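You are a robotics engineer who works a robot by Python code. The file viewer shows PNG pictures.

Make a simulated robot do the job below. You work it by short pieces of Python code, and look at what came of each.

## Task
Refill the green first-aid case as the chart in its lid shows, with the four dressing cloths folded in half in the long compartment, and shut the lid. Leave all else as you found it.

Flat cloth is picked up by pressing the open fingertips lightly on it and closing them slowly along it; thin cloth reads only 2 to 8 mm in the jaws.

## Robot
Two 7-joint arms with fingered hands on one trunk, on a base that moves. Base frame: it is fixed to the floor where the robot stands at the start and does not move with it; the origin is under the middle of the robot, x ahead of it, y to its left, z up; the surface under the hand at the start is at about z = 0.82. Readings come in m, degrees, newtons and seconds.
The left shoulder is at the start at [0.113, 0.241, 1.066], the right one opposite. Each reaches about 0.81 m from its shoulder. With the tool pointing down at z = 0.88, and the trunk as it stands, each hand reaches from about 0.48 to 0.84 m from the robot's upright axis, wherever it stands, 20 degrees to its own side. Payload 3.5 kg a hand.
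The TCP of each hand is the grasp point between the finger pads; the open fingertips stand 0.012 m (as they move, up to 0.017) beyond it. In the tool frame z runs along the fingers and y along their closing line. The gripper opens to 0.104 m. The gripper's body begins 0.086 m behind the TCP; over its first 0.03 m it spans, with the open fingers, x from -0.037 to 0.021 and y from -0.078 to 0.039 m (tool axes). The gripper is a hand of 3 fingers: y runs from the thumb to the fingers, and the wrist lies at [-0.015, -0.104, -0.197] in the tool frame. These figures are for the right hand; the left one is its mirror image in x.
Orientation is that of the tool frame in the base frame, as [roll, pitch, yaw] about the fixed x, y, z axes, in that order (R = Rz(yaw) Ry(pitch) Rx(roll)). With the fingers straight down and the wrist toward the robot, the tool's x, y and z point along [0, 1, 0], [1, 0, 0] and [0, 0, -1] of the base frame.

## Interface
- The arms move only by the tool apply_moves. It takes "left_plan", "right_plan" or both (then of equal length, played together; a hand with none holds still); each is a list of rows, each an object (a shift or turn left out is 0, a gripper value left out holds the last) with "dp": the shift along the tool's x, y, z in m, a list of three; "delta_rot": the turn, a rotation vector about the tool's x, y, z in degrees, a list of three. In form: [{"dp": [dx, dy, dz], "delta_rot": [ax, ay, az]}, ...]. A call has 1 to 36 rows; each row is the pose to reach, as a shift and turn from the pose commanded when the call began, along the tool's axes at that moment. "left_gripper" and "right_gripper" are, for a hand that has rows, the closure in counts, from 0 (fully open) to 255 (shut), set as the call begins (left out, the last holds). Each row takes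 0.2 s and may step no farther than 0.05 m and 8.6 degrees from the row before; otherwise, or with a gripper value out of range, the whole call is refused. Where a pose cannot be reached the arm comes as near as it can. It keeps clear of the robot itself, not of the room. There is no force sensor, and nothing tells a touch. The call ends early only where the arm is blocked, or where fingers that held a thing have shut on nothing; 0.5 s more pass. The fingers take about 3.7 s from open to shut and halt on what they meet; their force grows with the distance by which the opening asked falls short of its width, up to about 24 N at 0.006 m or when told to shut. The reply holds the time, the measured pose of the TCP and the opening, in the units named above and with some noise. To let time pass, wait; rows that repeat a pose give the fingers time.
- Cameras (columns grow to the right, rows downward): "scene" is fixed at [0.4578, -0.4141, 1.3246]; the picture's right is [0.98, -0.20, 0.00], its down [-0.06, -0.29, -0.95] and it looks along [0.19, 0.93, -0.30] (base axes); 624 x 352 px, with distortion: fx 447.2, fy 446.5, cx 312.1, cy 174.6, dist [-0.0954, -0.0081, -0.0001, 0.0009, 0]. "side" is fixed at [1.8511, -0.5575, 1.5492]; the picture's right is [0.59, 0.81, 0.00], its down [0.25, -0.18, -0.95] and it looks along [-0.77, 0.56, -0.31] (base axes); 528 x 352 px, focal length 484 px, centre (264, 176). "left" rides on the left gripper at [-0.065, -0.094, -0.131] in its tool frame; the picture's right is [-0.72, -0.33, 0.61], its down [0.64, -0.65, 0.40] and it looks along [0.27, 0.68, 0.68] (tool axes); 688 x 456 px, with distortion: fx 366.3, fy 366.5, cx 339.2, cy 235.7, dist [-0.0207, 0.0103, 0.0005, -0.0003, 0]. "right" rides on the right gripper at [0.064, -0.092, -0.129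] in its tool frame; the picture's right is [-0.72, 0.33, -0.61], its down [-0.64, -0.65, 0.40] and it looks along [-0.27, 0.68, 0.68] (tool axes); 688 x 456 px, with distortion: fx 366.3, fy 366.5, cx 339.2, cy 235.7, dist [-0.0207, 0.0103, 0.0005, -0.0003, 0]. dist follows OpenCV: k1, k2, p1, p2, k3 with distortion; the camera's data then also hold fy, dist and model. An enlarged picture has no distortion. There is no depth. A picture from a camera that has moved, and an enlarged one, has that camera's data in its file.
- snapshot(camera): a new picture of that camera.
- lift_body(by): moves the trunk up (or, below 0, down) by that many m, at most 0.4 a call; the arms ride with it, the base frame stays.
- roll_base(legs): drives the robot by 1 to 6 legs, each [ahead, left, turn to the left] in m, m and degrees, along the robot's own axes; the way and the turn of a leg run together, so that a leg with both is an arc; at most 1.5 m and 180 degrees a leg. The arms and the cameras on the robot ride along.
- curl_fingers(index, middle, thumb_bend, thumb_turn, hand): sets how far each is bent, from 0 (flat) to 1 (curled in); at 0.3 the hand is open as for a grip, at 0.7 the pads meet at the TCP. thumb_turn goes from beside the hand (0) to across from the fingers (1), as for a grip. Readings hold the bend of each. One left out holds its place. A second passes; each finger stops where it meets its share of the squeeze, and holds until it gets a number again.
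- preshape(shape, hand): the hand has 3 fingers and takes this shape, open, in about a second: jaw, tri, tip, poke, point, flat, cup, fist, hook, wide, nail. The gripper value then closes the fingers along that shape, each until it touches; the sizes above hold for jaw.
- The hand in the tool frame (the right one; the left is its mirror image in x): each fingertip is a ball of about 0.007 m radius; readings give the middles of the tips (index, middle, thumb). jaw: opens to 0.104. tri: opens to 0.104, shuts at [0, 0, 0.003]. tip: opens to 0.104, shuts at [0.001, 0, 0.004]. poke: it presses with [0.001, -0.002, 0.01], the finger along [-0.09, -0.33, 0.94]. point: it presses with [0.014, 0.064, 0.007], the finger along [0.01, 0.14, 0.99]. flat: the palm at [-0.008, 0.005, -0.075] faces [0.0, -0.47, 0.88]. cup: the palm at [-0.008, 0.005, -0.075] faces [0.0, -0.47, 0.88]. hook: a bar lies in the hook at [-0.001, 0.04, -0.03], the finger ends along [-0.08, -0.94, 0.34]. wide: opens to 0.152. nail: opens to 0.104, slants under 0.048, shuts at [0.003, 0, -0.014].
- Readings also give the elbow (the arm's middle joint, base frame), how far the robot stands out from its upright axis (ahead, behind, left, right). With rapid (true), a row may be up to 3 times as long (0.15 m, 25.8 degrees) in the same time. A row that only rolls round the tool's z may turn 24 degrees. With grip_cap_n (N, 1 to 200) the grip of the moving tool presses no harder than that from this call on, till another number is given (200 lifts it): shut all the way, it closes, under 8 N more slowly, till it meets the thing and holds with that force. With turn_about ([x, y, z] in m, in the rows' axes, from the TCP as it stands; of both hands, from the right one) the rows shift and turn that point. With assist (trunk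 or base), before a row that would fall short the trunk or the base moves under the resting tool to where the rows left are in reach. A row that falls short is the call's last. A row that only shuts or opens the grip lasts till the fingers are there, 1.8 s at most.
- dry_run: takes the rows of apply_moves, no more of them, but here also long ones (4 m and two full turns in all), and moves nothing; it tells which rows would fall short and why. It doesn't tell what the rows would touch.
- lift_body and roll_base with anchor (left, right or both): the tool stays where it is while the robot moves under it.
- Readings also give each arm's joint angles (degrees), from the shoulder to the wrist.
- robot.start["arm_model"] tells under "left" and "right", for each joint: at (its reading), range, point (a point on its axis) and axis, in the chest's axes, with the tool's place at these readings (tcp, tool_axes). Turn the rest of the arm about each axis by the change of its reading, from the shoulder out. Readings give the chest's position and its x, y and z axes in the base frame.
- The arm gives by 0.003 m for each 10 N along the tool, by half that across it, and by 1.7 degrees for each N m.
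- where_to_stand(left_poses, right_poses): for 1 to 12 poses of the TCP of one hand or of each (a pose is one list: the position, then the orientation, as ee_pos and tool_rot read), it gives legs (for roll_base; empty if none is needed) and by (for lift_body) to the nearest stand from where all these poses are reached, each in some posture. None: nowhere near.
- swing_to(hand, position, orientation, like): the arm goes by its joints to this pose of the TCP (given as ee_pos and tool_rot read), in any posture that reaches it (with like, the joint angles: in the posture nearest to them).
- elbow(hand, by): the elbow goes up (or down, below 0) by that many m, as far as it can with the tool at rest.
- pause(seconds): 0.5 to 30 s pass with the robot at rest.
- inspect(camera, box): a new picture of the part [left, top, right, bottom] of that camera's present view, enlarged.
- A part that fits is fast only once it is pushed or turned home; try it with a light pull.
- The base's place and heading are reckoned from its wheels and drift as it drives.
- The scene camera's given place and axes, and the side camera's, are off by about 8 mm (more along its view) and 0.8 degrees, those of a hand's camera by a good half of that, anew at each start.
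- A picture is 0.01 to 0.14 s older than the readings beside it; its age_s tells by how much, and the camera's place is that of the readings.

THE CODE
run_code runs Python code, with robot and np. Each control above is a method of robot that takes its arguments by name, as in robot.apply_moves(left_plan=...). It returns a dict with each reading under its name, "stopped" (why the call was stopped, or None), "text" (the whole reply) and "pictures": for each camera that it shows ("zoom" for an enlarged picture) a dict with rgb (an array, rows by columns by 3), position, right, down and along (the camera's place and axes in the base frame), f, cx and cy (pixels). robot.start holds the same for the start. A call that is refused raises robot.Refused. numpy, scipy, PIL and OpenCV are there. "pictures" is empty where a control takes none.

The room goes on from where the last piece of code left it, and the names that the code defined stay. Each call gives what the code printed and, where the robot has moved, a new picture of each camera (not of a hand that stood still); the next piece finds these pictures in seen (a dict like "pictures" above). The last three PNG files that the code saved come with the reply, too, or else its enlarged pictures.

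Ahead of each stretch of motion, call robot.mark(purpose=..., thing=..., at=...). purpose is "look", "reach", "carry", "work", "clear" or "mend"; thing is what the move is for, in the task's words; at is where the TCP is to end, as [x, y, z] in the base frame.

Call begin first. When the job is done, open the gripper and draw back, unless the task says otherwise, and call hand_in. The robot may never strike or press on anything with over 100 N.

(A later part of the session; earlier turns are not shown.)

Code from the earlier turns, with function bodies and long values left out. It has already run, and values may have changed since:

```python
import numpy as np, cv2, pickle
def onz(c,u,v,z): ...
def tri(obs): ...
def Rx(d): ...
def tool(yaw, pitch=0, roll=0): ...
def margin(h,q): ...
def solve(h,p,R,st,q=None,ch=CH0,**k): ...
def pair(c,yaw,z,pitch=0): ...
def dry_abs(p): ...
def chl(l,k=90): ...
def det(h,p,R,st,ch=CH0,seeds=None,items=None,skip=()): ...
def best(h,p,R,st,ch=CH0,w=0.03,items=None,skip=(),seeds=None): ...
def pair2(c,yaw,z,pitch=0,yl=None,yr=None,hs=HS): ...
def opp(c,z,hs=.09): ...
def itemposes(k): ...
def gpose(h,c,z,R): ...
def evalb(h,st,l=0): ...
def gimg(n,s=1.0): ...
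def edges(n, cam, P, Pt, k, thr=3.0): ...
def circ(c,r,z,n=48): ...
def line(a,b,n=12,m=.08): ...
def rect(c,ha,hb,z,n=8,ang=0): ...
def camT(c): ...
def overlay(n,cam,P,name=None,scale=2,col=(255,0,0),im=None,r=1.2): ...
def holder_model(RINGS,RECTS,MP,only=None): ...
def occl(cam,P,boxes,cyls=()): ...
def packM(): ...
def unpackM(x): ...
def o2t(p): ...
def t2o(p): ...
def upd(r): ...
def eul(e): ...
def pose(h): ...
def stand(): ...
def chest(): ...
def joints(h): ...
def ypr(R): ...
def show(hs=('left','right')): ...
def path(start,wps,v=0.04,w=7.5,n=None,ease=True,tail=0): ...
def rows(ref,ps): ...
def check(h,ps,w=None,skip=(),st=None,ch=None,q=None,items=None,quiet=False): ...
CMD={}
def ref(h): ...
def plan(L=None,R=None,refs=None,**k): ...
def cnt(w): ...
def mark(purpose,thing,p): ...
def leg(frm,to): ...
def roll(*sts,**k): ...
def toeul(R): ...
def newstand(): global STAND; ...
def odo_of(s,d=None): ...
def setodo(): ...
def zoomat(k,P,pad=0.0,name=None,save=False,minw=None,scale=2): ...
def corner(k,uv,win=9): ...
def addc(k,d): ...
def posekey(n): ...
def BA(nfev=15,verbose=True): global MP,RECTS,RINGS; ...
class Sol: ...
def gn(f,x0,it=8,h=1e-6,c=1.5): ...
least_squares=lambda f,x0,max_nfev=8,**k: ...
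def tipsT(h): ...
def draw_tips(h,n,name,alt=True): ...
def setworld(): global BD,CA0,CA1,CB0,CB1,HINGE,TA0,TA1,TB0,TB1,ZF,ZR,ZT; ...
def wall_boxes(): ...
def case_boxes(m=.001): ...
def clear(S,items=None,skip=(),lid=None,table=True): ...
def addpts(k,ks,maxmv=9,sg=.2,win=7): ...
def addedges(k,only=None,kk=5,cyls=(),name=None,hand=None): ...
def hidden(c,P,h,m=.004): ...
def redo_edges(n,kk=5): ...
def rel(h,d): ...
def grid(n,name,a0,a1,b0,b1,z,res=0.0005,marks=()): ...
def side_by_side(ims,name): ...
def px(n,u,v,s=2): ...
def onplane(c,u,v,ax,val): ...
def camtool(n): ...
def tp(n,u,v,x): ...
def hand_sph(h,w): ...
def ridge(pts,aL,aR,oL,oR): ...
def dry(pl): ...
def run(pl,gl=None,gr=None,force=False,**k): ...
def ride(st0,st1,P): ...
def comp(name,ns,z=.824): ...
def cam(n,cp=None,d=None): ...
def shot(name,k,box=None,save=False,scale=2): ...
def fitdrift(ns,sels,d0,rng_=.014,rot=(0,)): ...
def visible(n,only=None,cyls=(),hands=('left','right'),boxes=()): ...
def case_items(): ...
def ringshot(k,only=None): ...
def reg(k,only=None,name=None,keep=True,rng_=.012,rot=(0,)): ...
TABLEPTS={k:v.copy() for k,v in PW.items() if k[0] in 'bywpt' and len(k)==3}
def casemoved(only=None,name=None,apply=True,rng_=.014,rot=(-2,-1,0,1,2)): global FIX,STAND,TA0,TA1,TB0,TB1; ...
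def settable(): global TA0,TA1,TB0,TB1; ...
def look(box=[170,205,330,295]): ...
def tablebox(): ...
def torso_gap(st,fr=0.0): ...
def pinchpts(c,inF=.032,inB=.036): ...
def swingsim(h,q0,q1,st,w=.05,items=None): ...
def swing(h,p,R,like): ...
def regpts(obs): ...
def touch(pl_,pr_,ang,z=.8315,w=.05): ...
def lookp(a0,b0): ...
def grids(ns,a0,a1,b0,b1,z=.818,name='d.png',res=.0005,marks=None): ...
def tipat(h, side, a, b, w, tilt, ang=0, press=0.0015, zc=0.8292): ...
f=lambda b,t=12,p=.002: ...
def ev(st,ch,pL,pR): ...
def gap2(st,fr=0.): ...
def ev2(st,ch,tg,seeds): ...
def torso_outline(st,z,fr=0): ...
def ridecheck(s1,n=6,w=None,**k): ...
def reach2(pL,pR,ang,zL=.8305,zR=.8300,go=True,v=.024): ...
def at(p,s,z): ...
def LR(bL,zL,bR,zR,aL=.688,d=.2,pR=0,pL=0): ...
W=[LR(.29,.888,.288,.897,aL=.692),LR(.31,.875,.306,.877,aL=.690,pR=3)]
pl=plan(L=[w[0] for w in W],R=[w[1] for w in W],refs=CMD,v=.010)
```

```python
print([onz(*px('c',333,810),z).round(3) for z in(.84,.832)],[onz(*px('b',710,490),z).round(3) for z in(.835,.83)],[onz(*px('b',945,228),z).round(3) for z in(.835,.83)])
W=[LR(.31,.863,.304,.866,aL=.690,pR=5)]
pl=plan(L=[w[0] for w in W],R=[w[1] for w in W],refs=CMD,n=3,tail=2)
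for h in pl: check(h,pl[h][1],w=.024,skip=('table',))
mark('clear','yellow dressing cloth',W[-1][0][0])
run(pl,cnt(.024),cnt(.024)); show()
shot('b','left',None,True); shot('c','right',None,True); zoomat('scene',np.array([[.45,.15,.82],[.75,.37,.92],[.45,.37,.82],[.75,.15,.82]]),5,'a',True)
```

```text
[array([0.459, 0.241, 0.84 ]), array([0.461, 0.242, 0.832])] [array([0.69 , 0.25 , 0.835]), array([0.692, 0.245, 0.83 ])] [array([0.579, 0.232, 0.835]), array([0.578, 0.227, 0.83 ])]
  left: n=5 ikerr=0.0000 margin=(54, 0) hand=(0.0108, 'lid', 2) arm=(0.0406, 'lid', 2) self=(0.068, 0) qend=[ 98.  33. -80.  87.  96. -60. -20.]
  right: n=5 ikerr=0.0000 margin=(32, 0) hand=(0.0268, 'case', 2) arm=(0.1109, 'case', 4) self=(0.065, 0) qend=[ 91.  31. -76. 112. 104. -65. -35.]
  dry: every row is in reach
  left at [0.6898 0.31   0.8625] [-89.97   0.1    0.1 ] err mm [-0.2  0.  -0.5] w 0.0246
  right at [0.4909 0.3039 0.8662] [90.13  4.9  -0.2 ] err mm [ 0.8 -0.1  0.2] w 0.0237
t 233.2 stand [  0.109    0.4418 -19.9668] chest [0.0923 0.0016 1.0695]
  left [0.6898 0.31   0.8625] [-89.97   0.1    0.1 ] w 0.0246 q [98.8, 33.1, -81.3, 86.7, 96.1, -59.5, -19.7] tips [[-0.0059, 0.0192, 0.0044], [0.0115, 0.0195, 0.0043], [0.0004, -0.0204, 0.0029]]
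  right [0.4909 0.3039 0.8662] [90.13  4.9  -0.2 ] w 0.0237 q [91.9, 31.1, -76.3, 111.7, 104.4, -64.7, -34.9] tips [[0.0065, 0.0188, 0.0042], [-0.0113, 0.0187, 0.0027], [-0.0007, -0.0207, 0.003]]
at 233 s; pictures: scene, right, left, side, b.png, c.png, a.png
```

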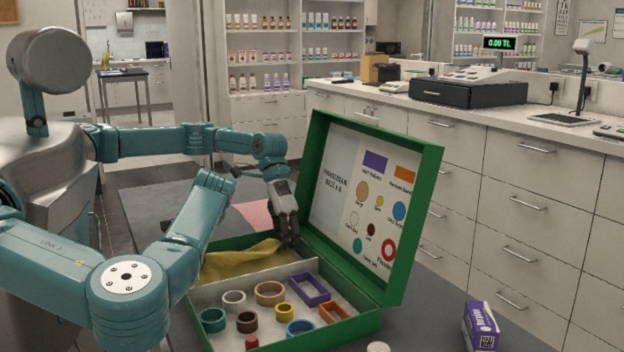

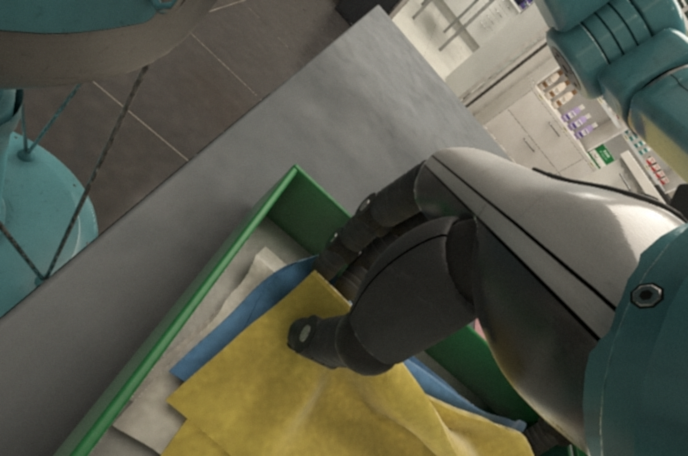

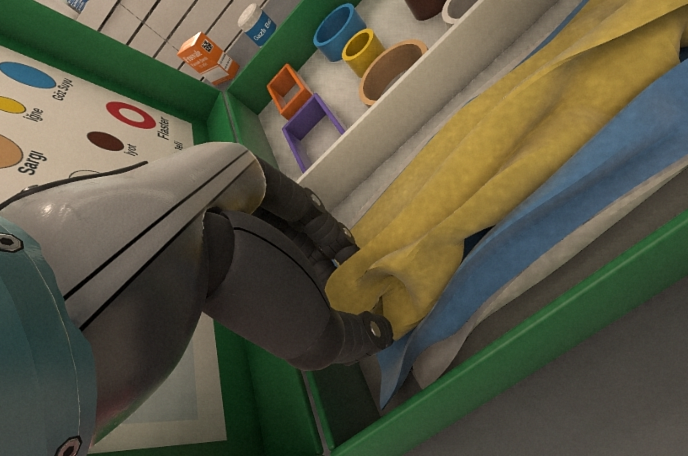

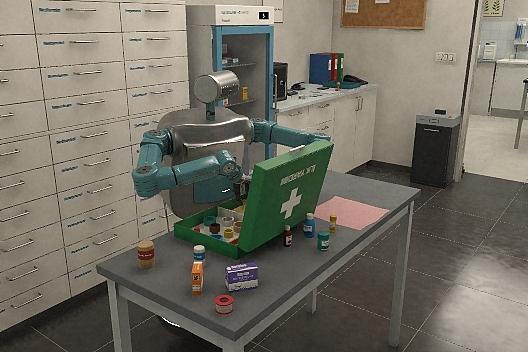

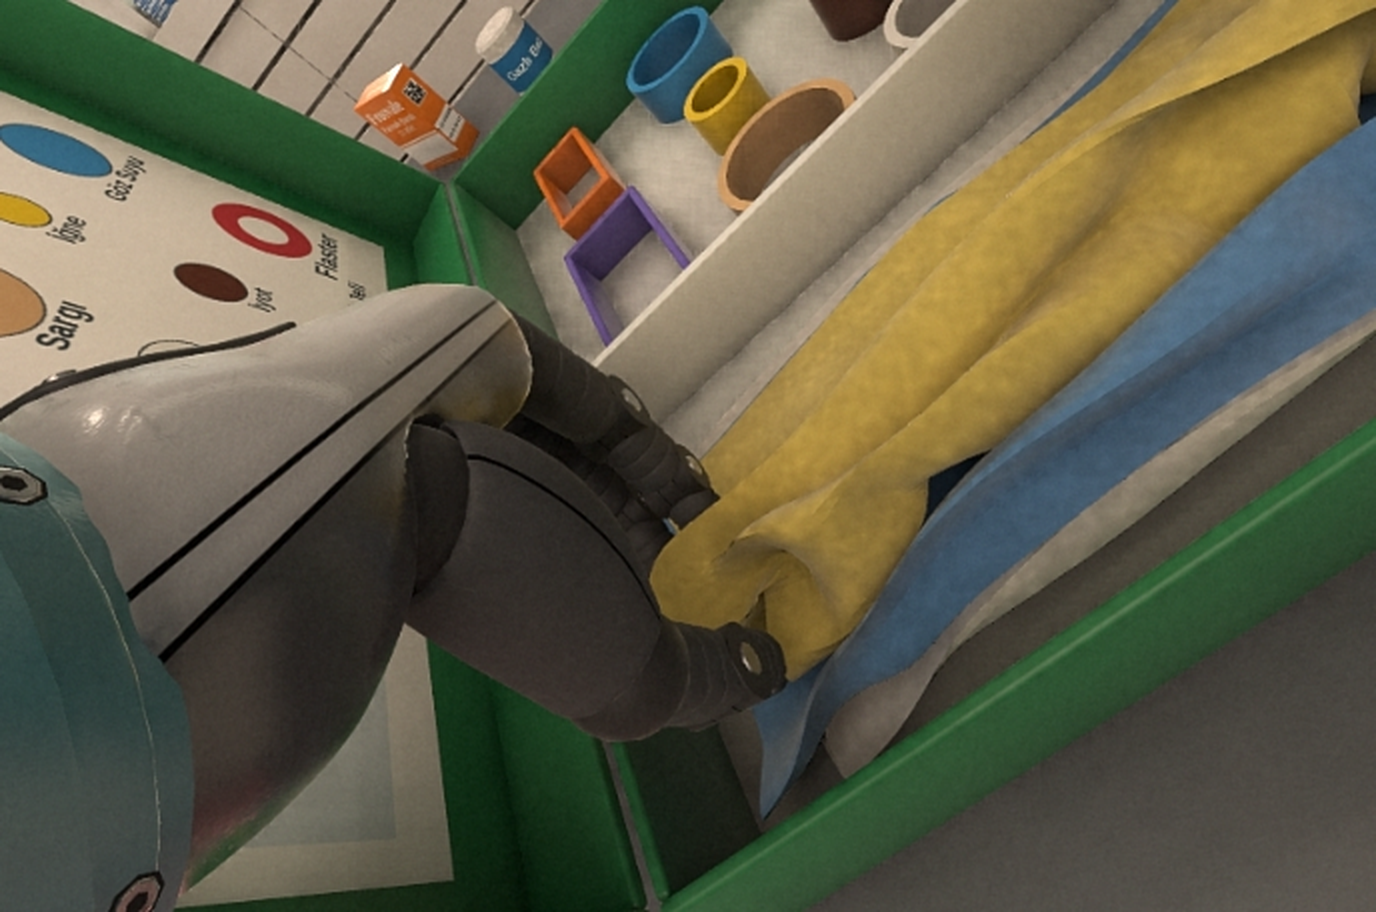

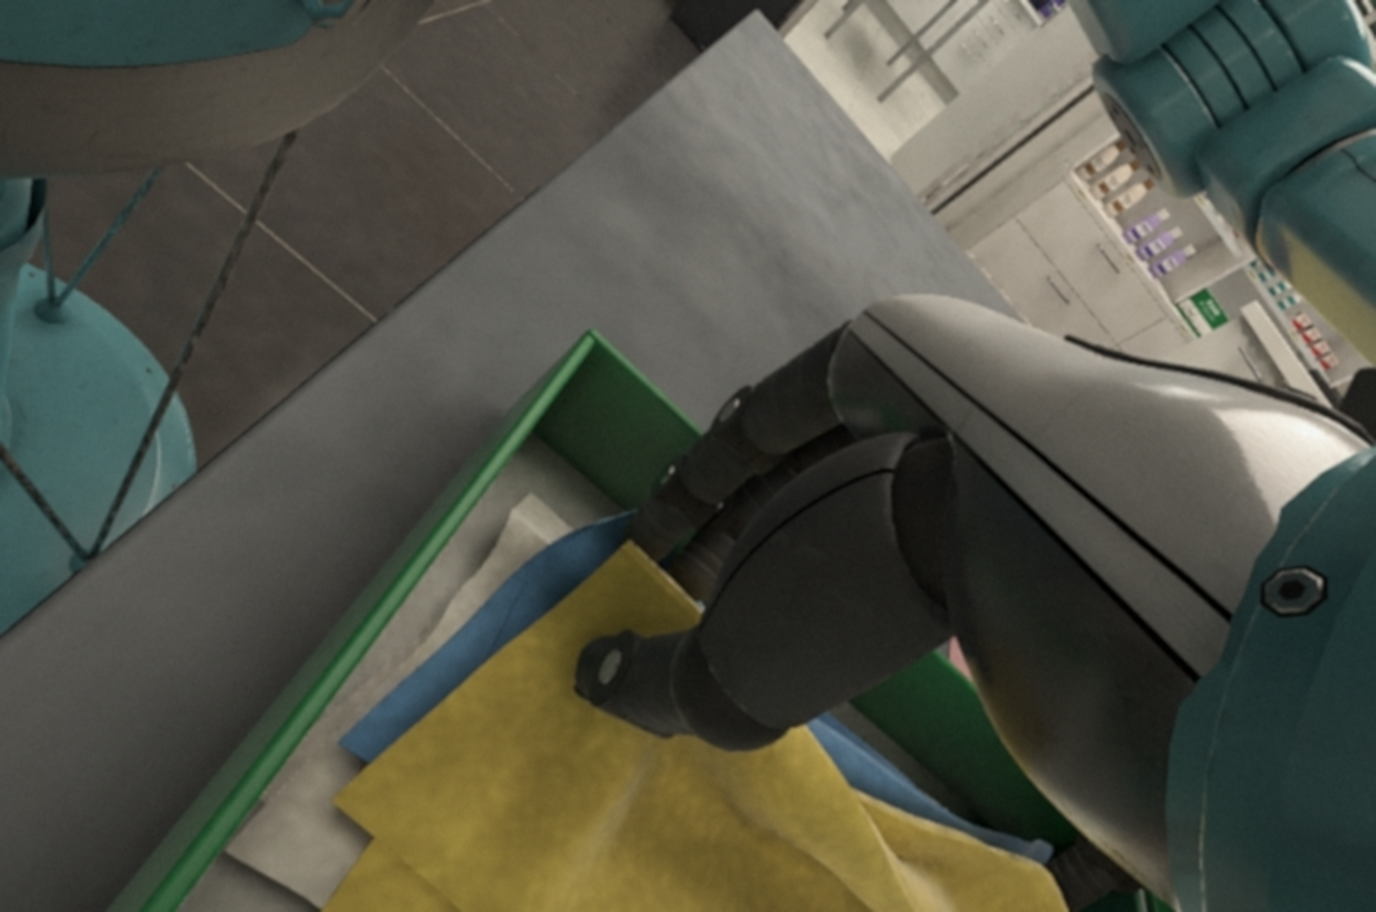

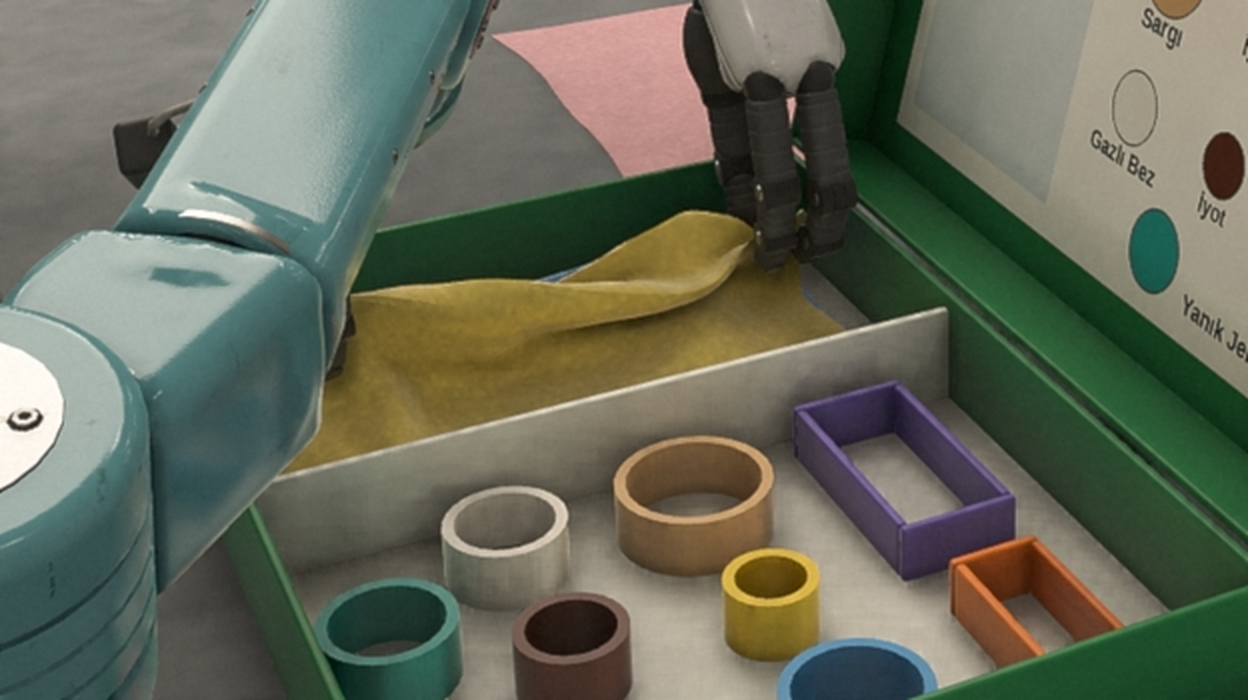

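```python
print(tri([px('b',655,570),px('a',750,238)]),tri([px('b',745,535),px('a',690,212)]))
for p in [(790,680),(865,615),(925,480),(990,455),(1355,110),(1150,105),(990,210),(765,818),(850,775),(940,510)]:
    print(p,[onz(*px('b',*p),z).round(3)[:2] for z in(.865,.85,.835)])
print(pFL,pFR,pBL,pBR)
grids(['b','c'],.43,.74,.19,.38,z=.84,res=.0004)
```

```text
(array([0.6872, 0.302 , 0.8641]), [0.0103, 0.0103]) (array([0.6628, 0.3163, 0.8726]), [0.0066, 0.0066])
(790, 680) [array([0.679, 0.344]), array([0.685, 0.336]), array([0.69 , 0.329])]
(865, 615) [array([0.658, 0.342]), array([0.662, 0.335]), array([0.665, 0.327])]
(925, 480) [array([0.632, 0.326]), array([0.633, 0.317]), array([0.633, 0.307])]
(990, 455) [array([0.619, 0.331]), array([0.619, 0.322]), array([0.618, 0.313])]
(1355, 110) [array([0.535, 0.322]), array([0.524, 0.312]), array([0.514, 0.302])]
(1150, 105) [array([0.547, 0.289]), array([0.538, 0.275]), array([0.529, 0.261])]
(990, 210) [array([0.582, 0.281]), array([0.577, 0.266]), array([0.572, 0.251])]
(765, 818) [array([0.697, 0.364]), array([0.704, 0.359]), array([0.712, 0.353])]
(850, 775) [array([0.677, 0.366]), array([0.682, 0.361]), array([0.688, 0.356])]
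(940, 510) [array([0.634, 0.334]), array([0.634, 0.325]), array([0.635, 0.317])]
Traceback (most recent call last):
  File "code142", line 5, in <module>
    print(pFL,pFR,pBL,pBR)
          ^^^
NameError: name 'pFL' is not defined
at 233 s; pictures: none, as the robot has not moved
```

```python
print({k:np.round(v,3) for k,v in TABLEPTS.items()})
grids(['b','c'],.43,.74,.19,.38,z=.84,res=.0004)
zoomat('left',np.array([[.72,.28,.84],[.62,.28,.84],[.72,.36,.84],[.62,.36,.86]]),10,'e',True)
```

```text
{'bFL': array([0.403, 0.972, 0.818]), 'bBL': array([0.655, 0.963, 0.818]), 'bBR': array([0.65 , 0.714, 0.818]), 'bFR': array([0.398, 0.721, 0.818]), 'yFL': array([0.674, 0.97 , 0.818]), 'yBL': array([0.926, 0.971, 0.818]), 'yFR': array([0.677, 0.72 , 0.818]), 'wFL': array([0.402, 0.671, 0.818]), 'wBL': array([0.655, 0.672, 0.818]), 'wFR': array([0.406, 0.423, 0.818]), 'pFL': array([0.682, 0.685, 0.818]), 'tFL': array([0.384, 0.99 , 0.817]), 'tBL': array([0.943, 0.995, 0.818]), 'yBR': array([0.929, 0.721, 0.818]), 'pBL': array([0.934, 0.676, 0.818]), 'pBR': array([0.928, 0.427, 0.818]), 'wBR': array([0.658, 0.423, 0.818]), 'tBR': array([ 0.957, -0.296,  0.817]), 'tFR': array([ 0.4  , -0.303,  0.817]), 'pFR': array([0.677, 0.435, 0.818])}
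at 233 s; pictures: d.png, e.png
```

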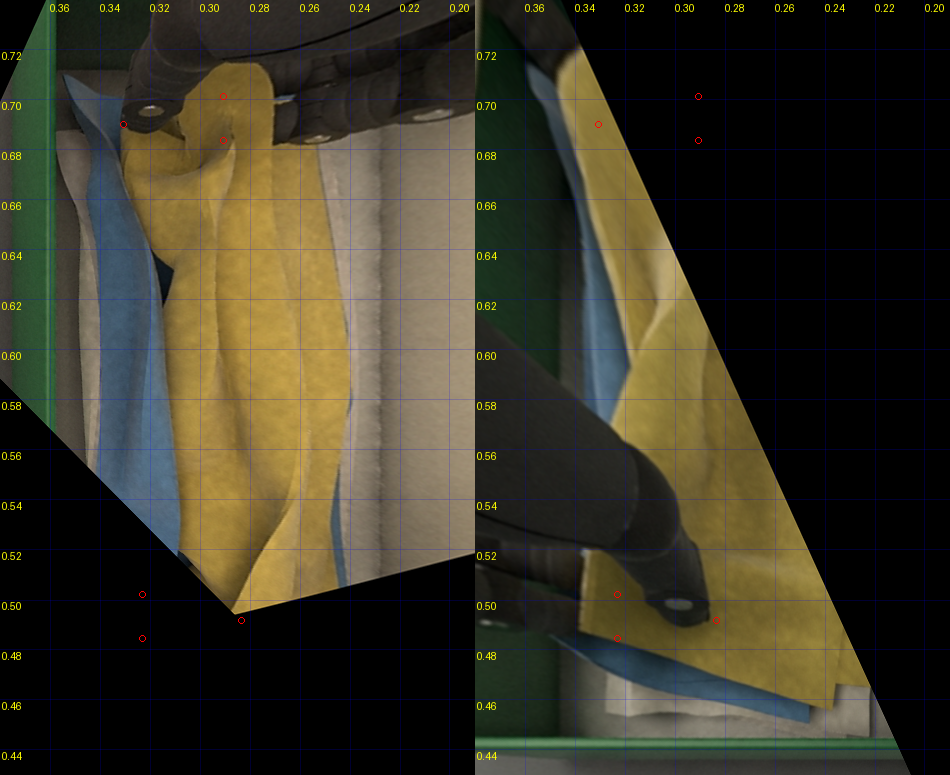

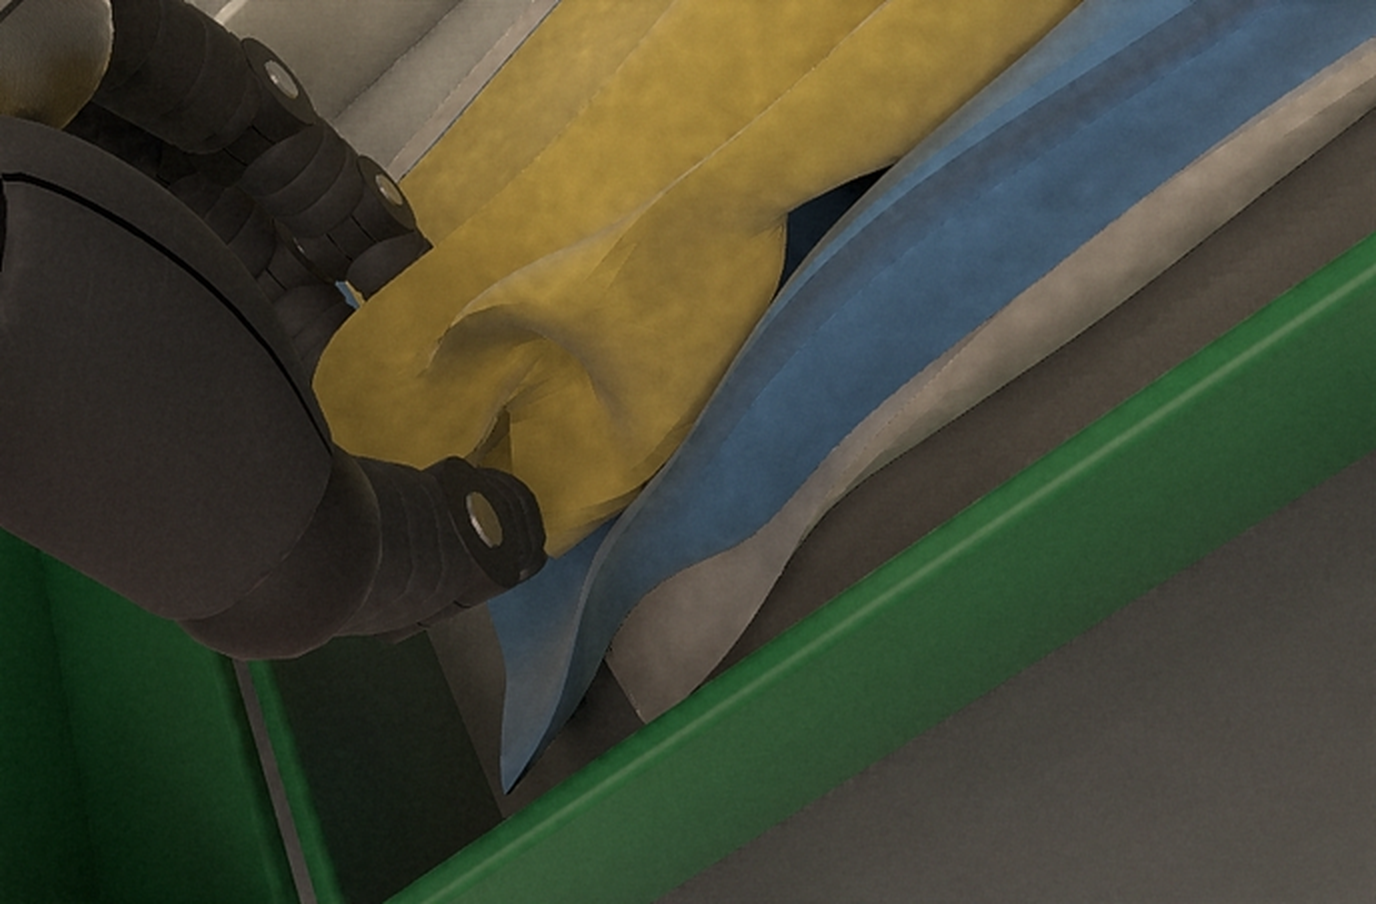

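```python
mark('mend','yellow dressing cloth',[.69,.336,.878])
pl=plan(L=[(np.array([.688,.308,.8625]),tool(-90))],refs=CMD,n=1,tail=4)
run(pl,255,grip_cap_n=10); show()
shot('b','left',None,True); zoomat('scene',np.array([[.45,.15,.82],[.75,.37,.92],[.45,.37,.82],[.75,.15,.82]]),5,'a',True)
```

```text
dry: every row is in reach
  left at [0.6887 0.3079 0.8626] [-89.97   0.1    0.1 ] err mm [ 0.7 -0.1  0.1] w 0.0
t 234.7 stand [  0.109    0.4418 -19.9668] chest [0.0923 0.0016 1.0695]
  left [0.6887 0.3079 0.8626] [-89.97   0.1    0.1 ] w 0.0 q [98.9, 32.8, -81.4, 86.7, 95.9, -59.4, -19.4] tips [[-0.0078, 0.0047, 0.0049], [0.0111, 0.0062, 0.005], [0.0002, -0.0092, 0.0045]]
  right [0.4908 0.3038 0.8662] [90.13  4.9  -0.1 ] w 0.0239 q [91.9, 31.1, -76.3, 111.7, 104.4, -64.8, -34.9] tips [[0.0065, 0.0188, 0.0042], [-0.0113, 0.0187, 0.0027], [-0.0007, -0.0207, 0.003]]
at 235 s; pictures: scene, left, side, b.png, a.png
```

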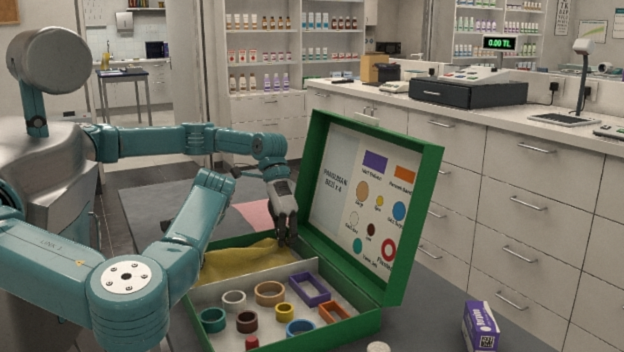

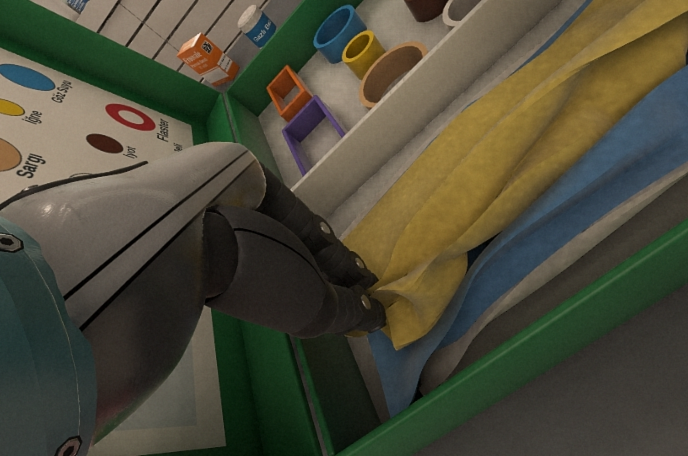

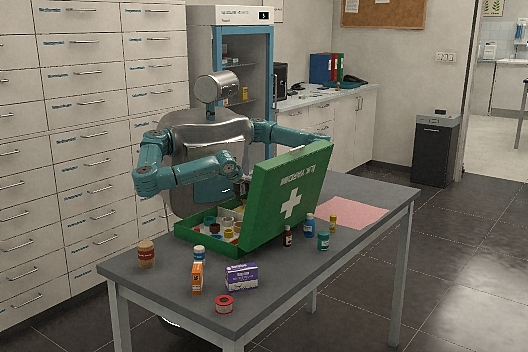

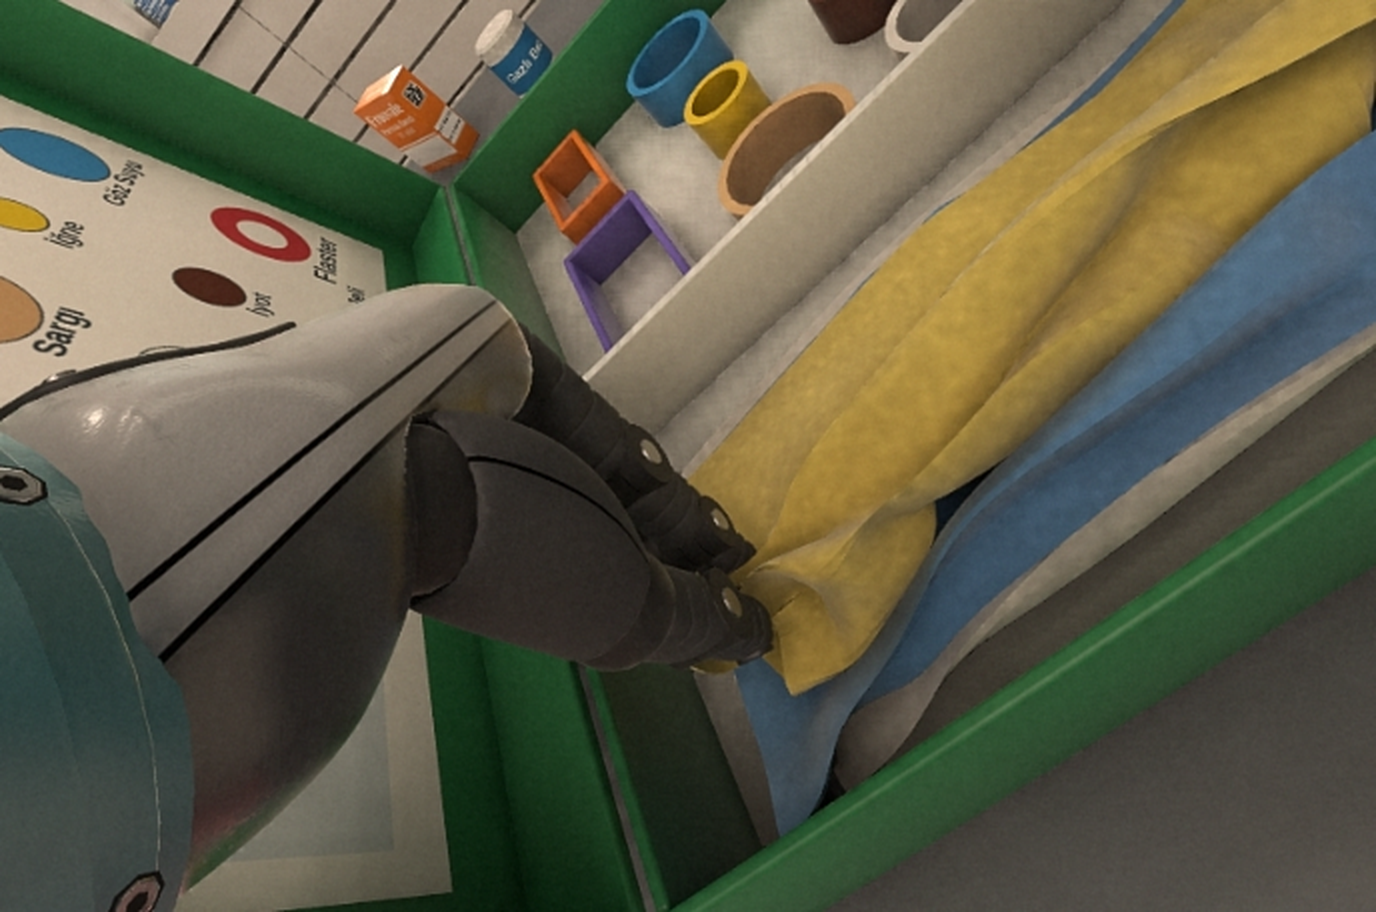

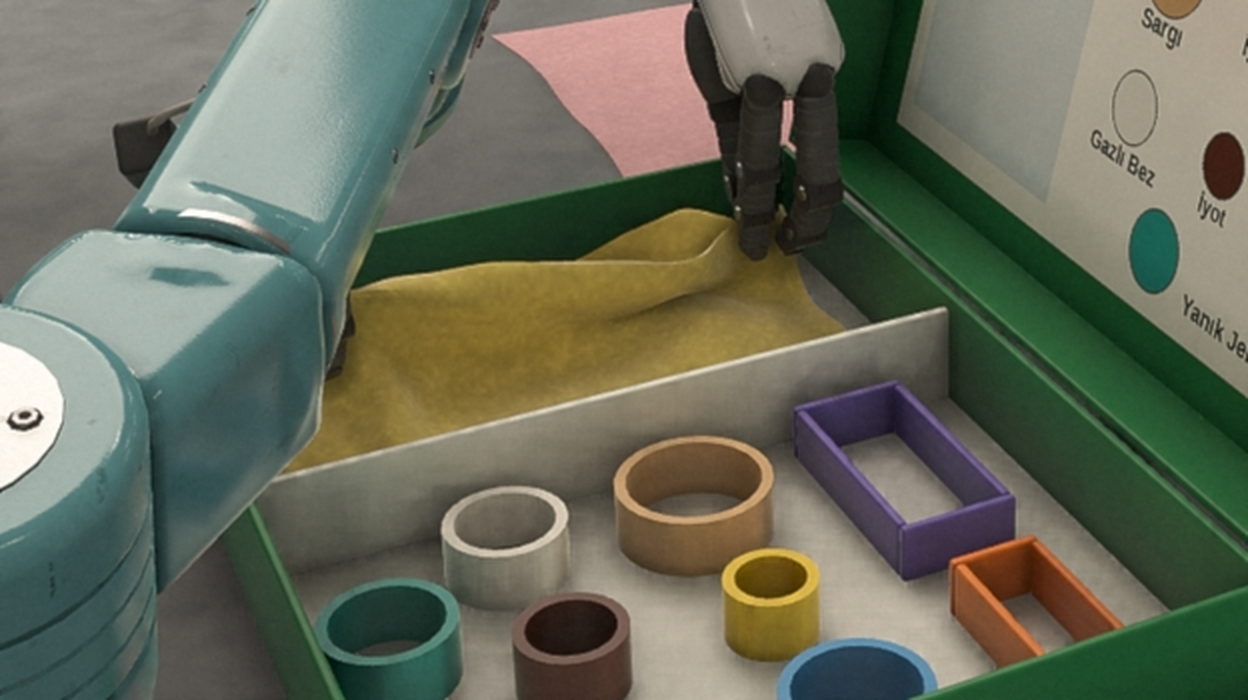

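```python
pl=plan(L=[(np.array([.691,.318,.874]),tool(-90)),(np.array([.693,.334,.876]),tool(-90))],refs=CMD,v=.007)
check('left',pl['left'][1],skip=('table',))
run(pl); show()
shot('b','left',None,True); shot('c','right',None,True); zoomat('scene',np.array([[.45,.15,.82],[.75,.37,.92],[.45,.37,.82],[.75,.15,.82]]),5,'a',True)
```

```text
left: n=7 ikerr=0.0000 margin=(53, 3) hand=(0.0108, 'case', 6) arm=(0.0419, 'lid', 0) self=(0.068, 0) qend=[ 99.  37. -79.  89.  97. -62. -21.]
  dry: every row is in reach
  left at [0.6931 0.3333 0.876 ] [-89.97   0.1    0.1 ] err mm [ 0.1 -0.7  0. ] w 0.0
t 237.1 stand [  0.109    0.4418 -19.9668] chest [0.0923 0.0015 1.0695]
  left [0.6931 0.3333 0.876 ] [-89.97   0.1    0.1 ] w 0.0 q [99.3, 36.9, -79.7, 89.1, 97.6, -61.6, -20.9] tips [[-0.0059, 0.0032, 0.0033], [0.0103, 0.0052, 0.0046], [0.0003, -0.0098, 0.0051]]
  right [0.4908 0.3038 0.8662] [90.13  4.9  -0.1 ] w 0.0239 q [91.9, 31.1, -76.3, 111.7, 104.4, -64.8, -34.9] tips [[0.0065, 0.0188, 0.0042], [-0.0113, 0.0187, 0.0027], [-0.0007, -0.0207, 0.003]]
at 237 s; pictures: scene, left, side, b.png, c.png, a.png
```

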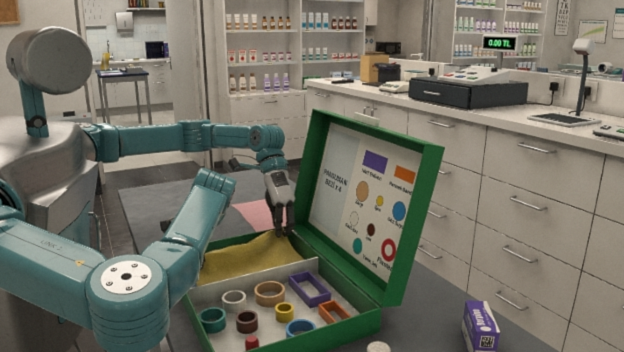

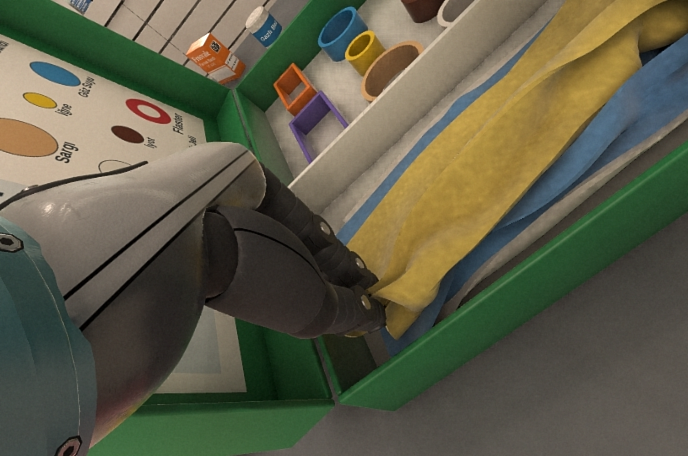

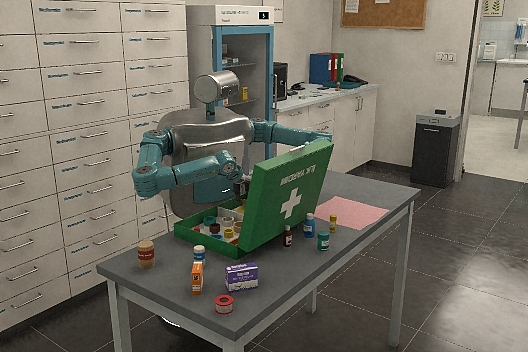

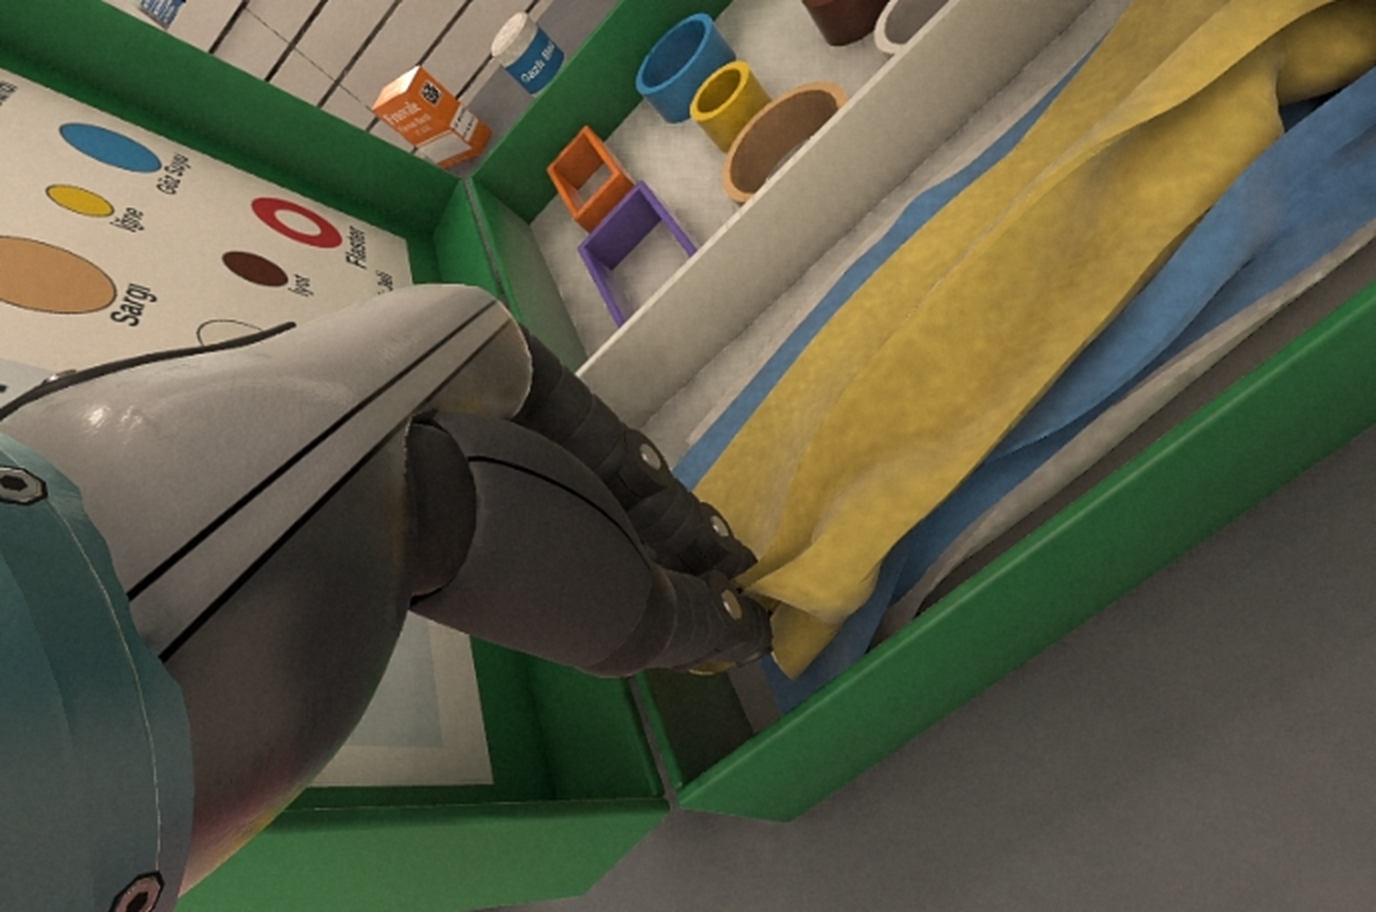

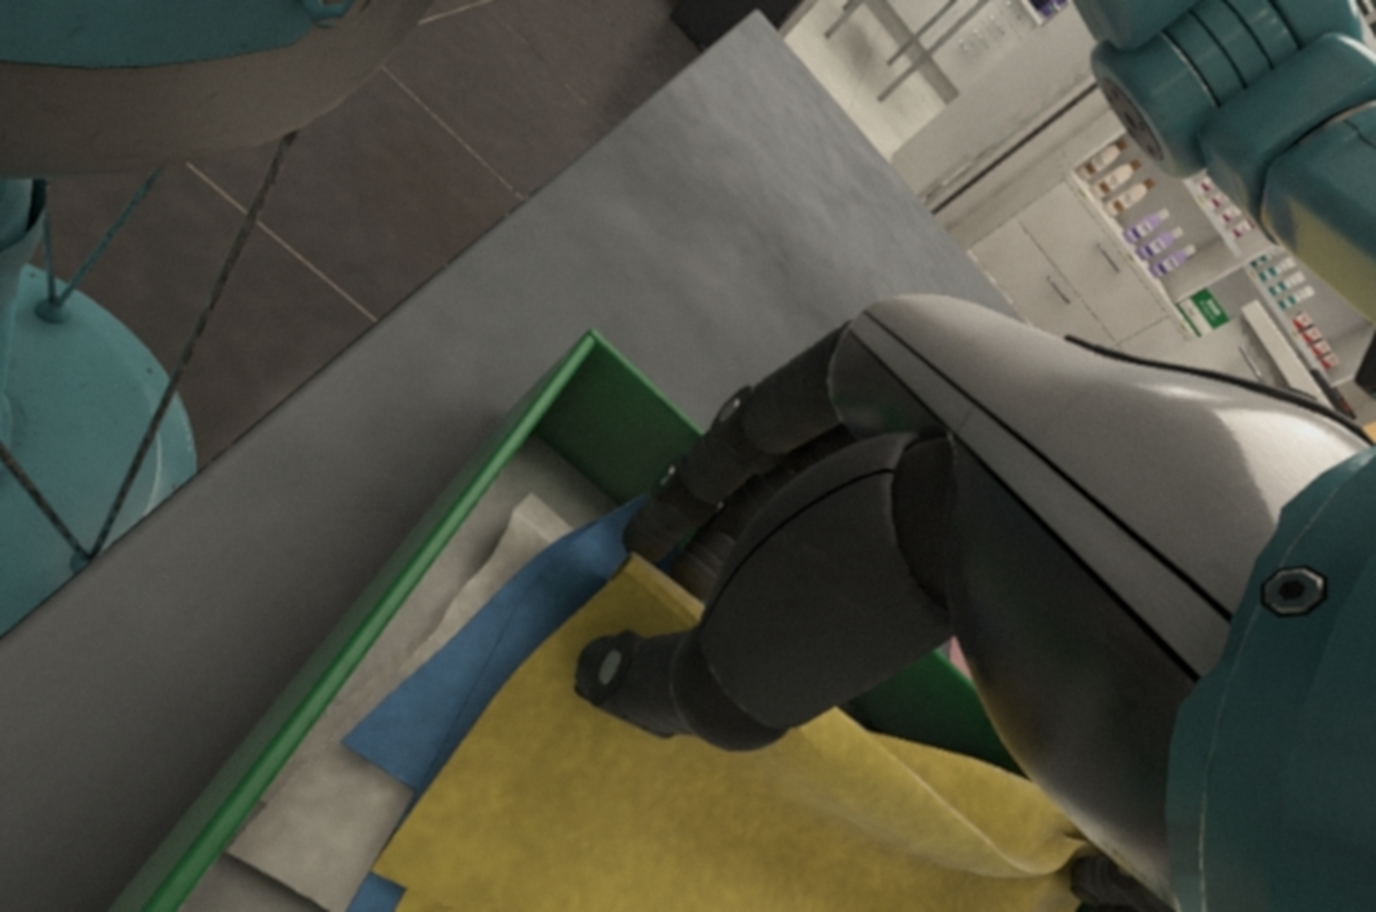

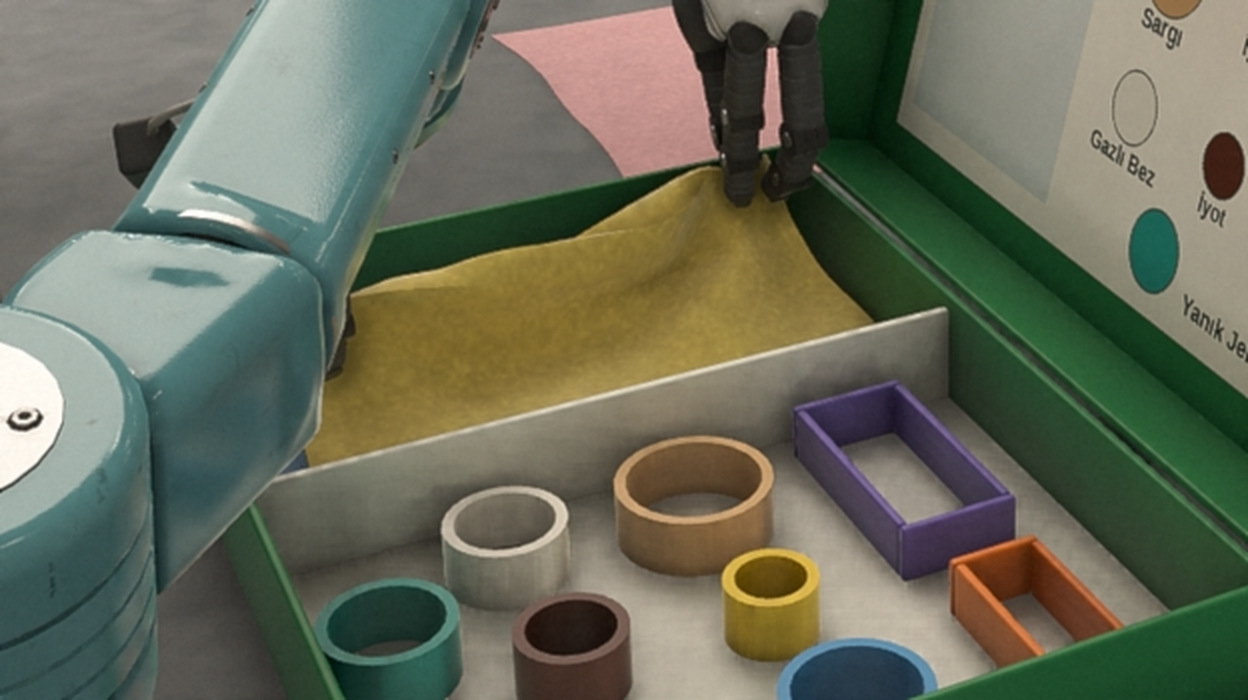

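```python
mark('clear','yellow dressing cloth',[.692,.334,.868])
pl=plan(L=[(np.array([.692,.334,.868]),tool(-90))],refs=CMD,n=2,tail=2)
check('left',pl['left'][1],w=.018,skip=('table',))
run(pl,cnt(.018)); show()
shot('b','left',None,True); zoomat('scene',np.array([[.45,.15,.82],[.75,.37,.92],[.45,.37,.82],[.75,.15,.82]]),5,'a',True)
```

```text
left: n=4 ikerr=0.0000 margin=(54, 0) hand=(0.0019, 'case', 1) arm=(0.0559, 'lid', 1) self=(0.073, 0) qend=[ 98.  37. -79.  89.  97. -61. -21.]
  dry: every row is in reach
  left at [0.6921 0.334  0.8683] [-89.97   0.1    0.1 ] err mm [0.1 0.  0.3] w 0.0177
t 238.2 stand [  0.109    0.4418 -19.9668] chest [0.0923 0.0016 1.0695]
  left [0.6921 0.334  0.8683] [-89.97   0.1    0.1 ] w 0.0177 q [98.5, 37.1, -79.9, 89.5, 97.0, -60.8, -20.9] tips [[-0.0056, 0.0172, 0.0037], [0.0108, 0.0159, 0.0037], [-0.0004, -0.0169, 0.0036]]
  right [0.4908 0.3038 0.8662] [90.13  4.9  -0.1 ] w 0.0239 q [91.9, 31.1, -76.3, 111.7, 104.4, -64.8, -34.9] tips [[0.0065, 0.0188, 0.0042], [-0.0113, 0.0187, 0.0027], [-0.0007, -0.0207, 0.003]]
at 238 s; pictures: scene, left, side, b.png, a.png
```

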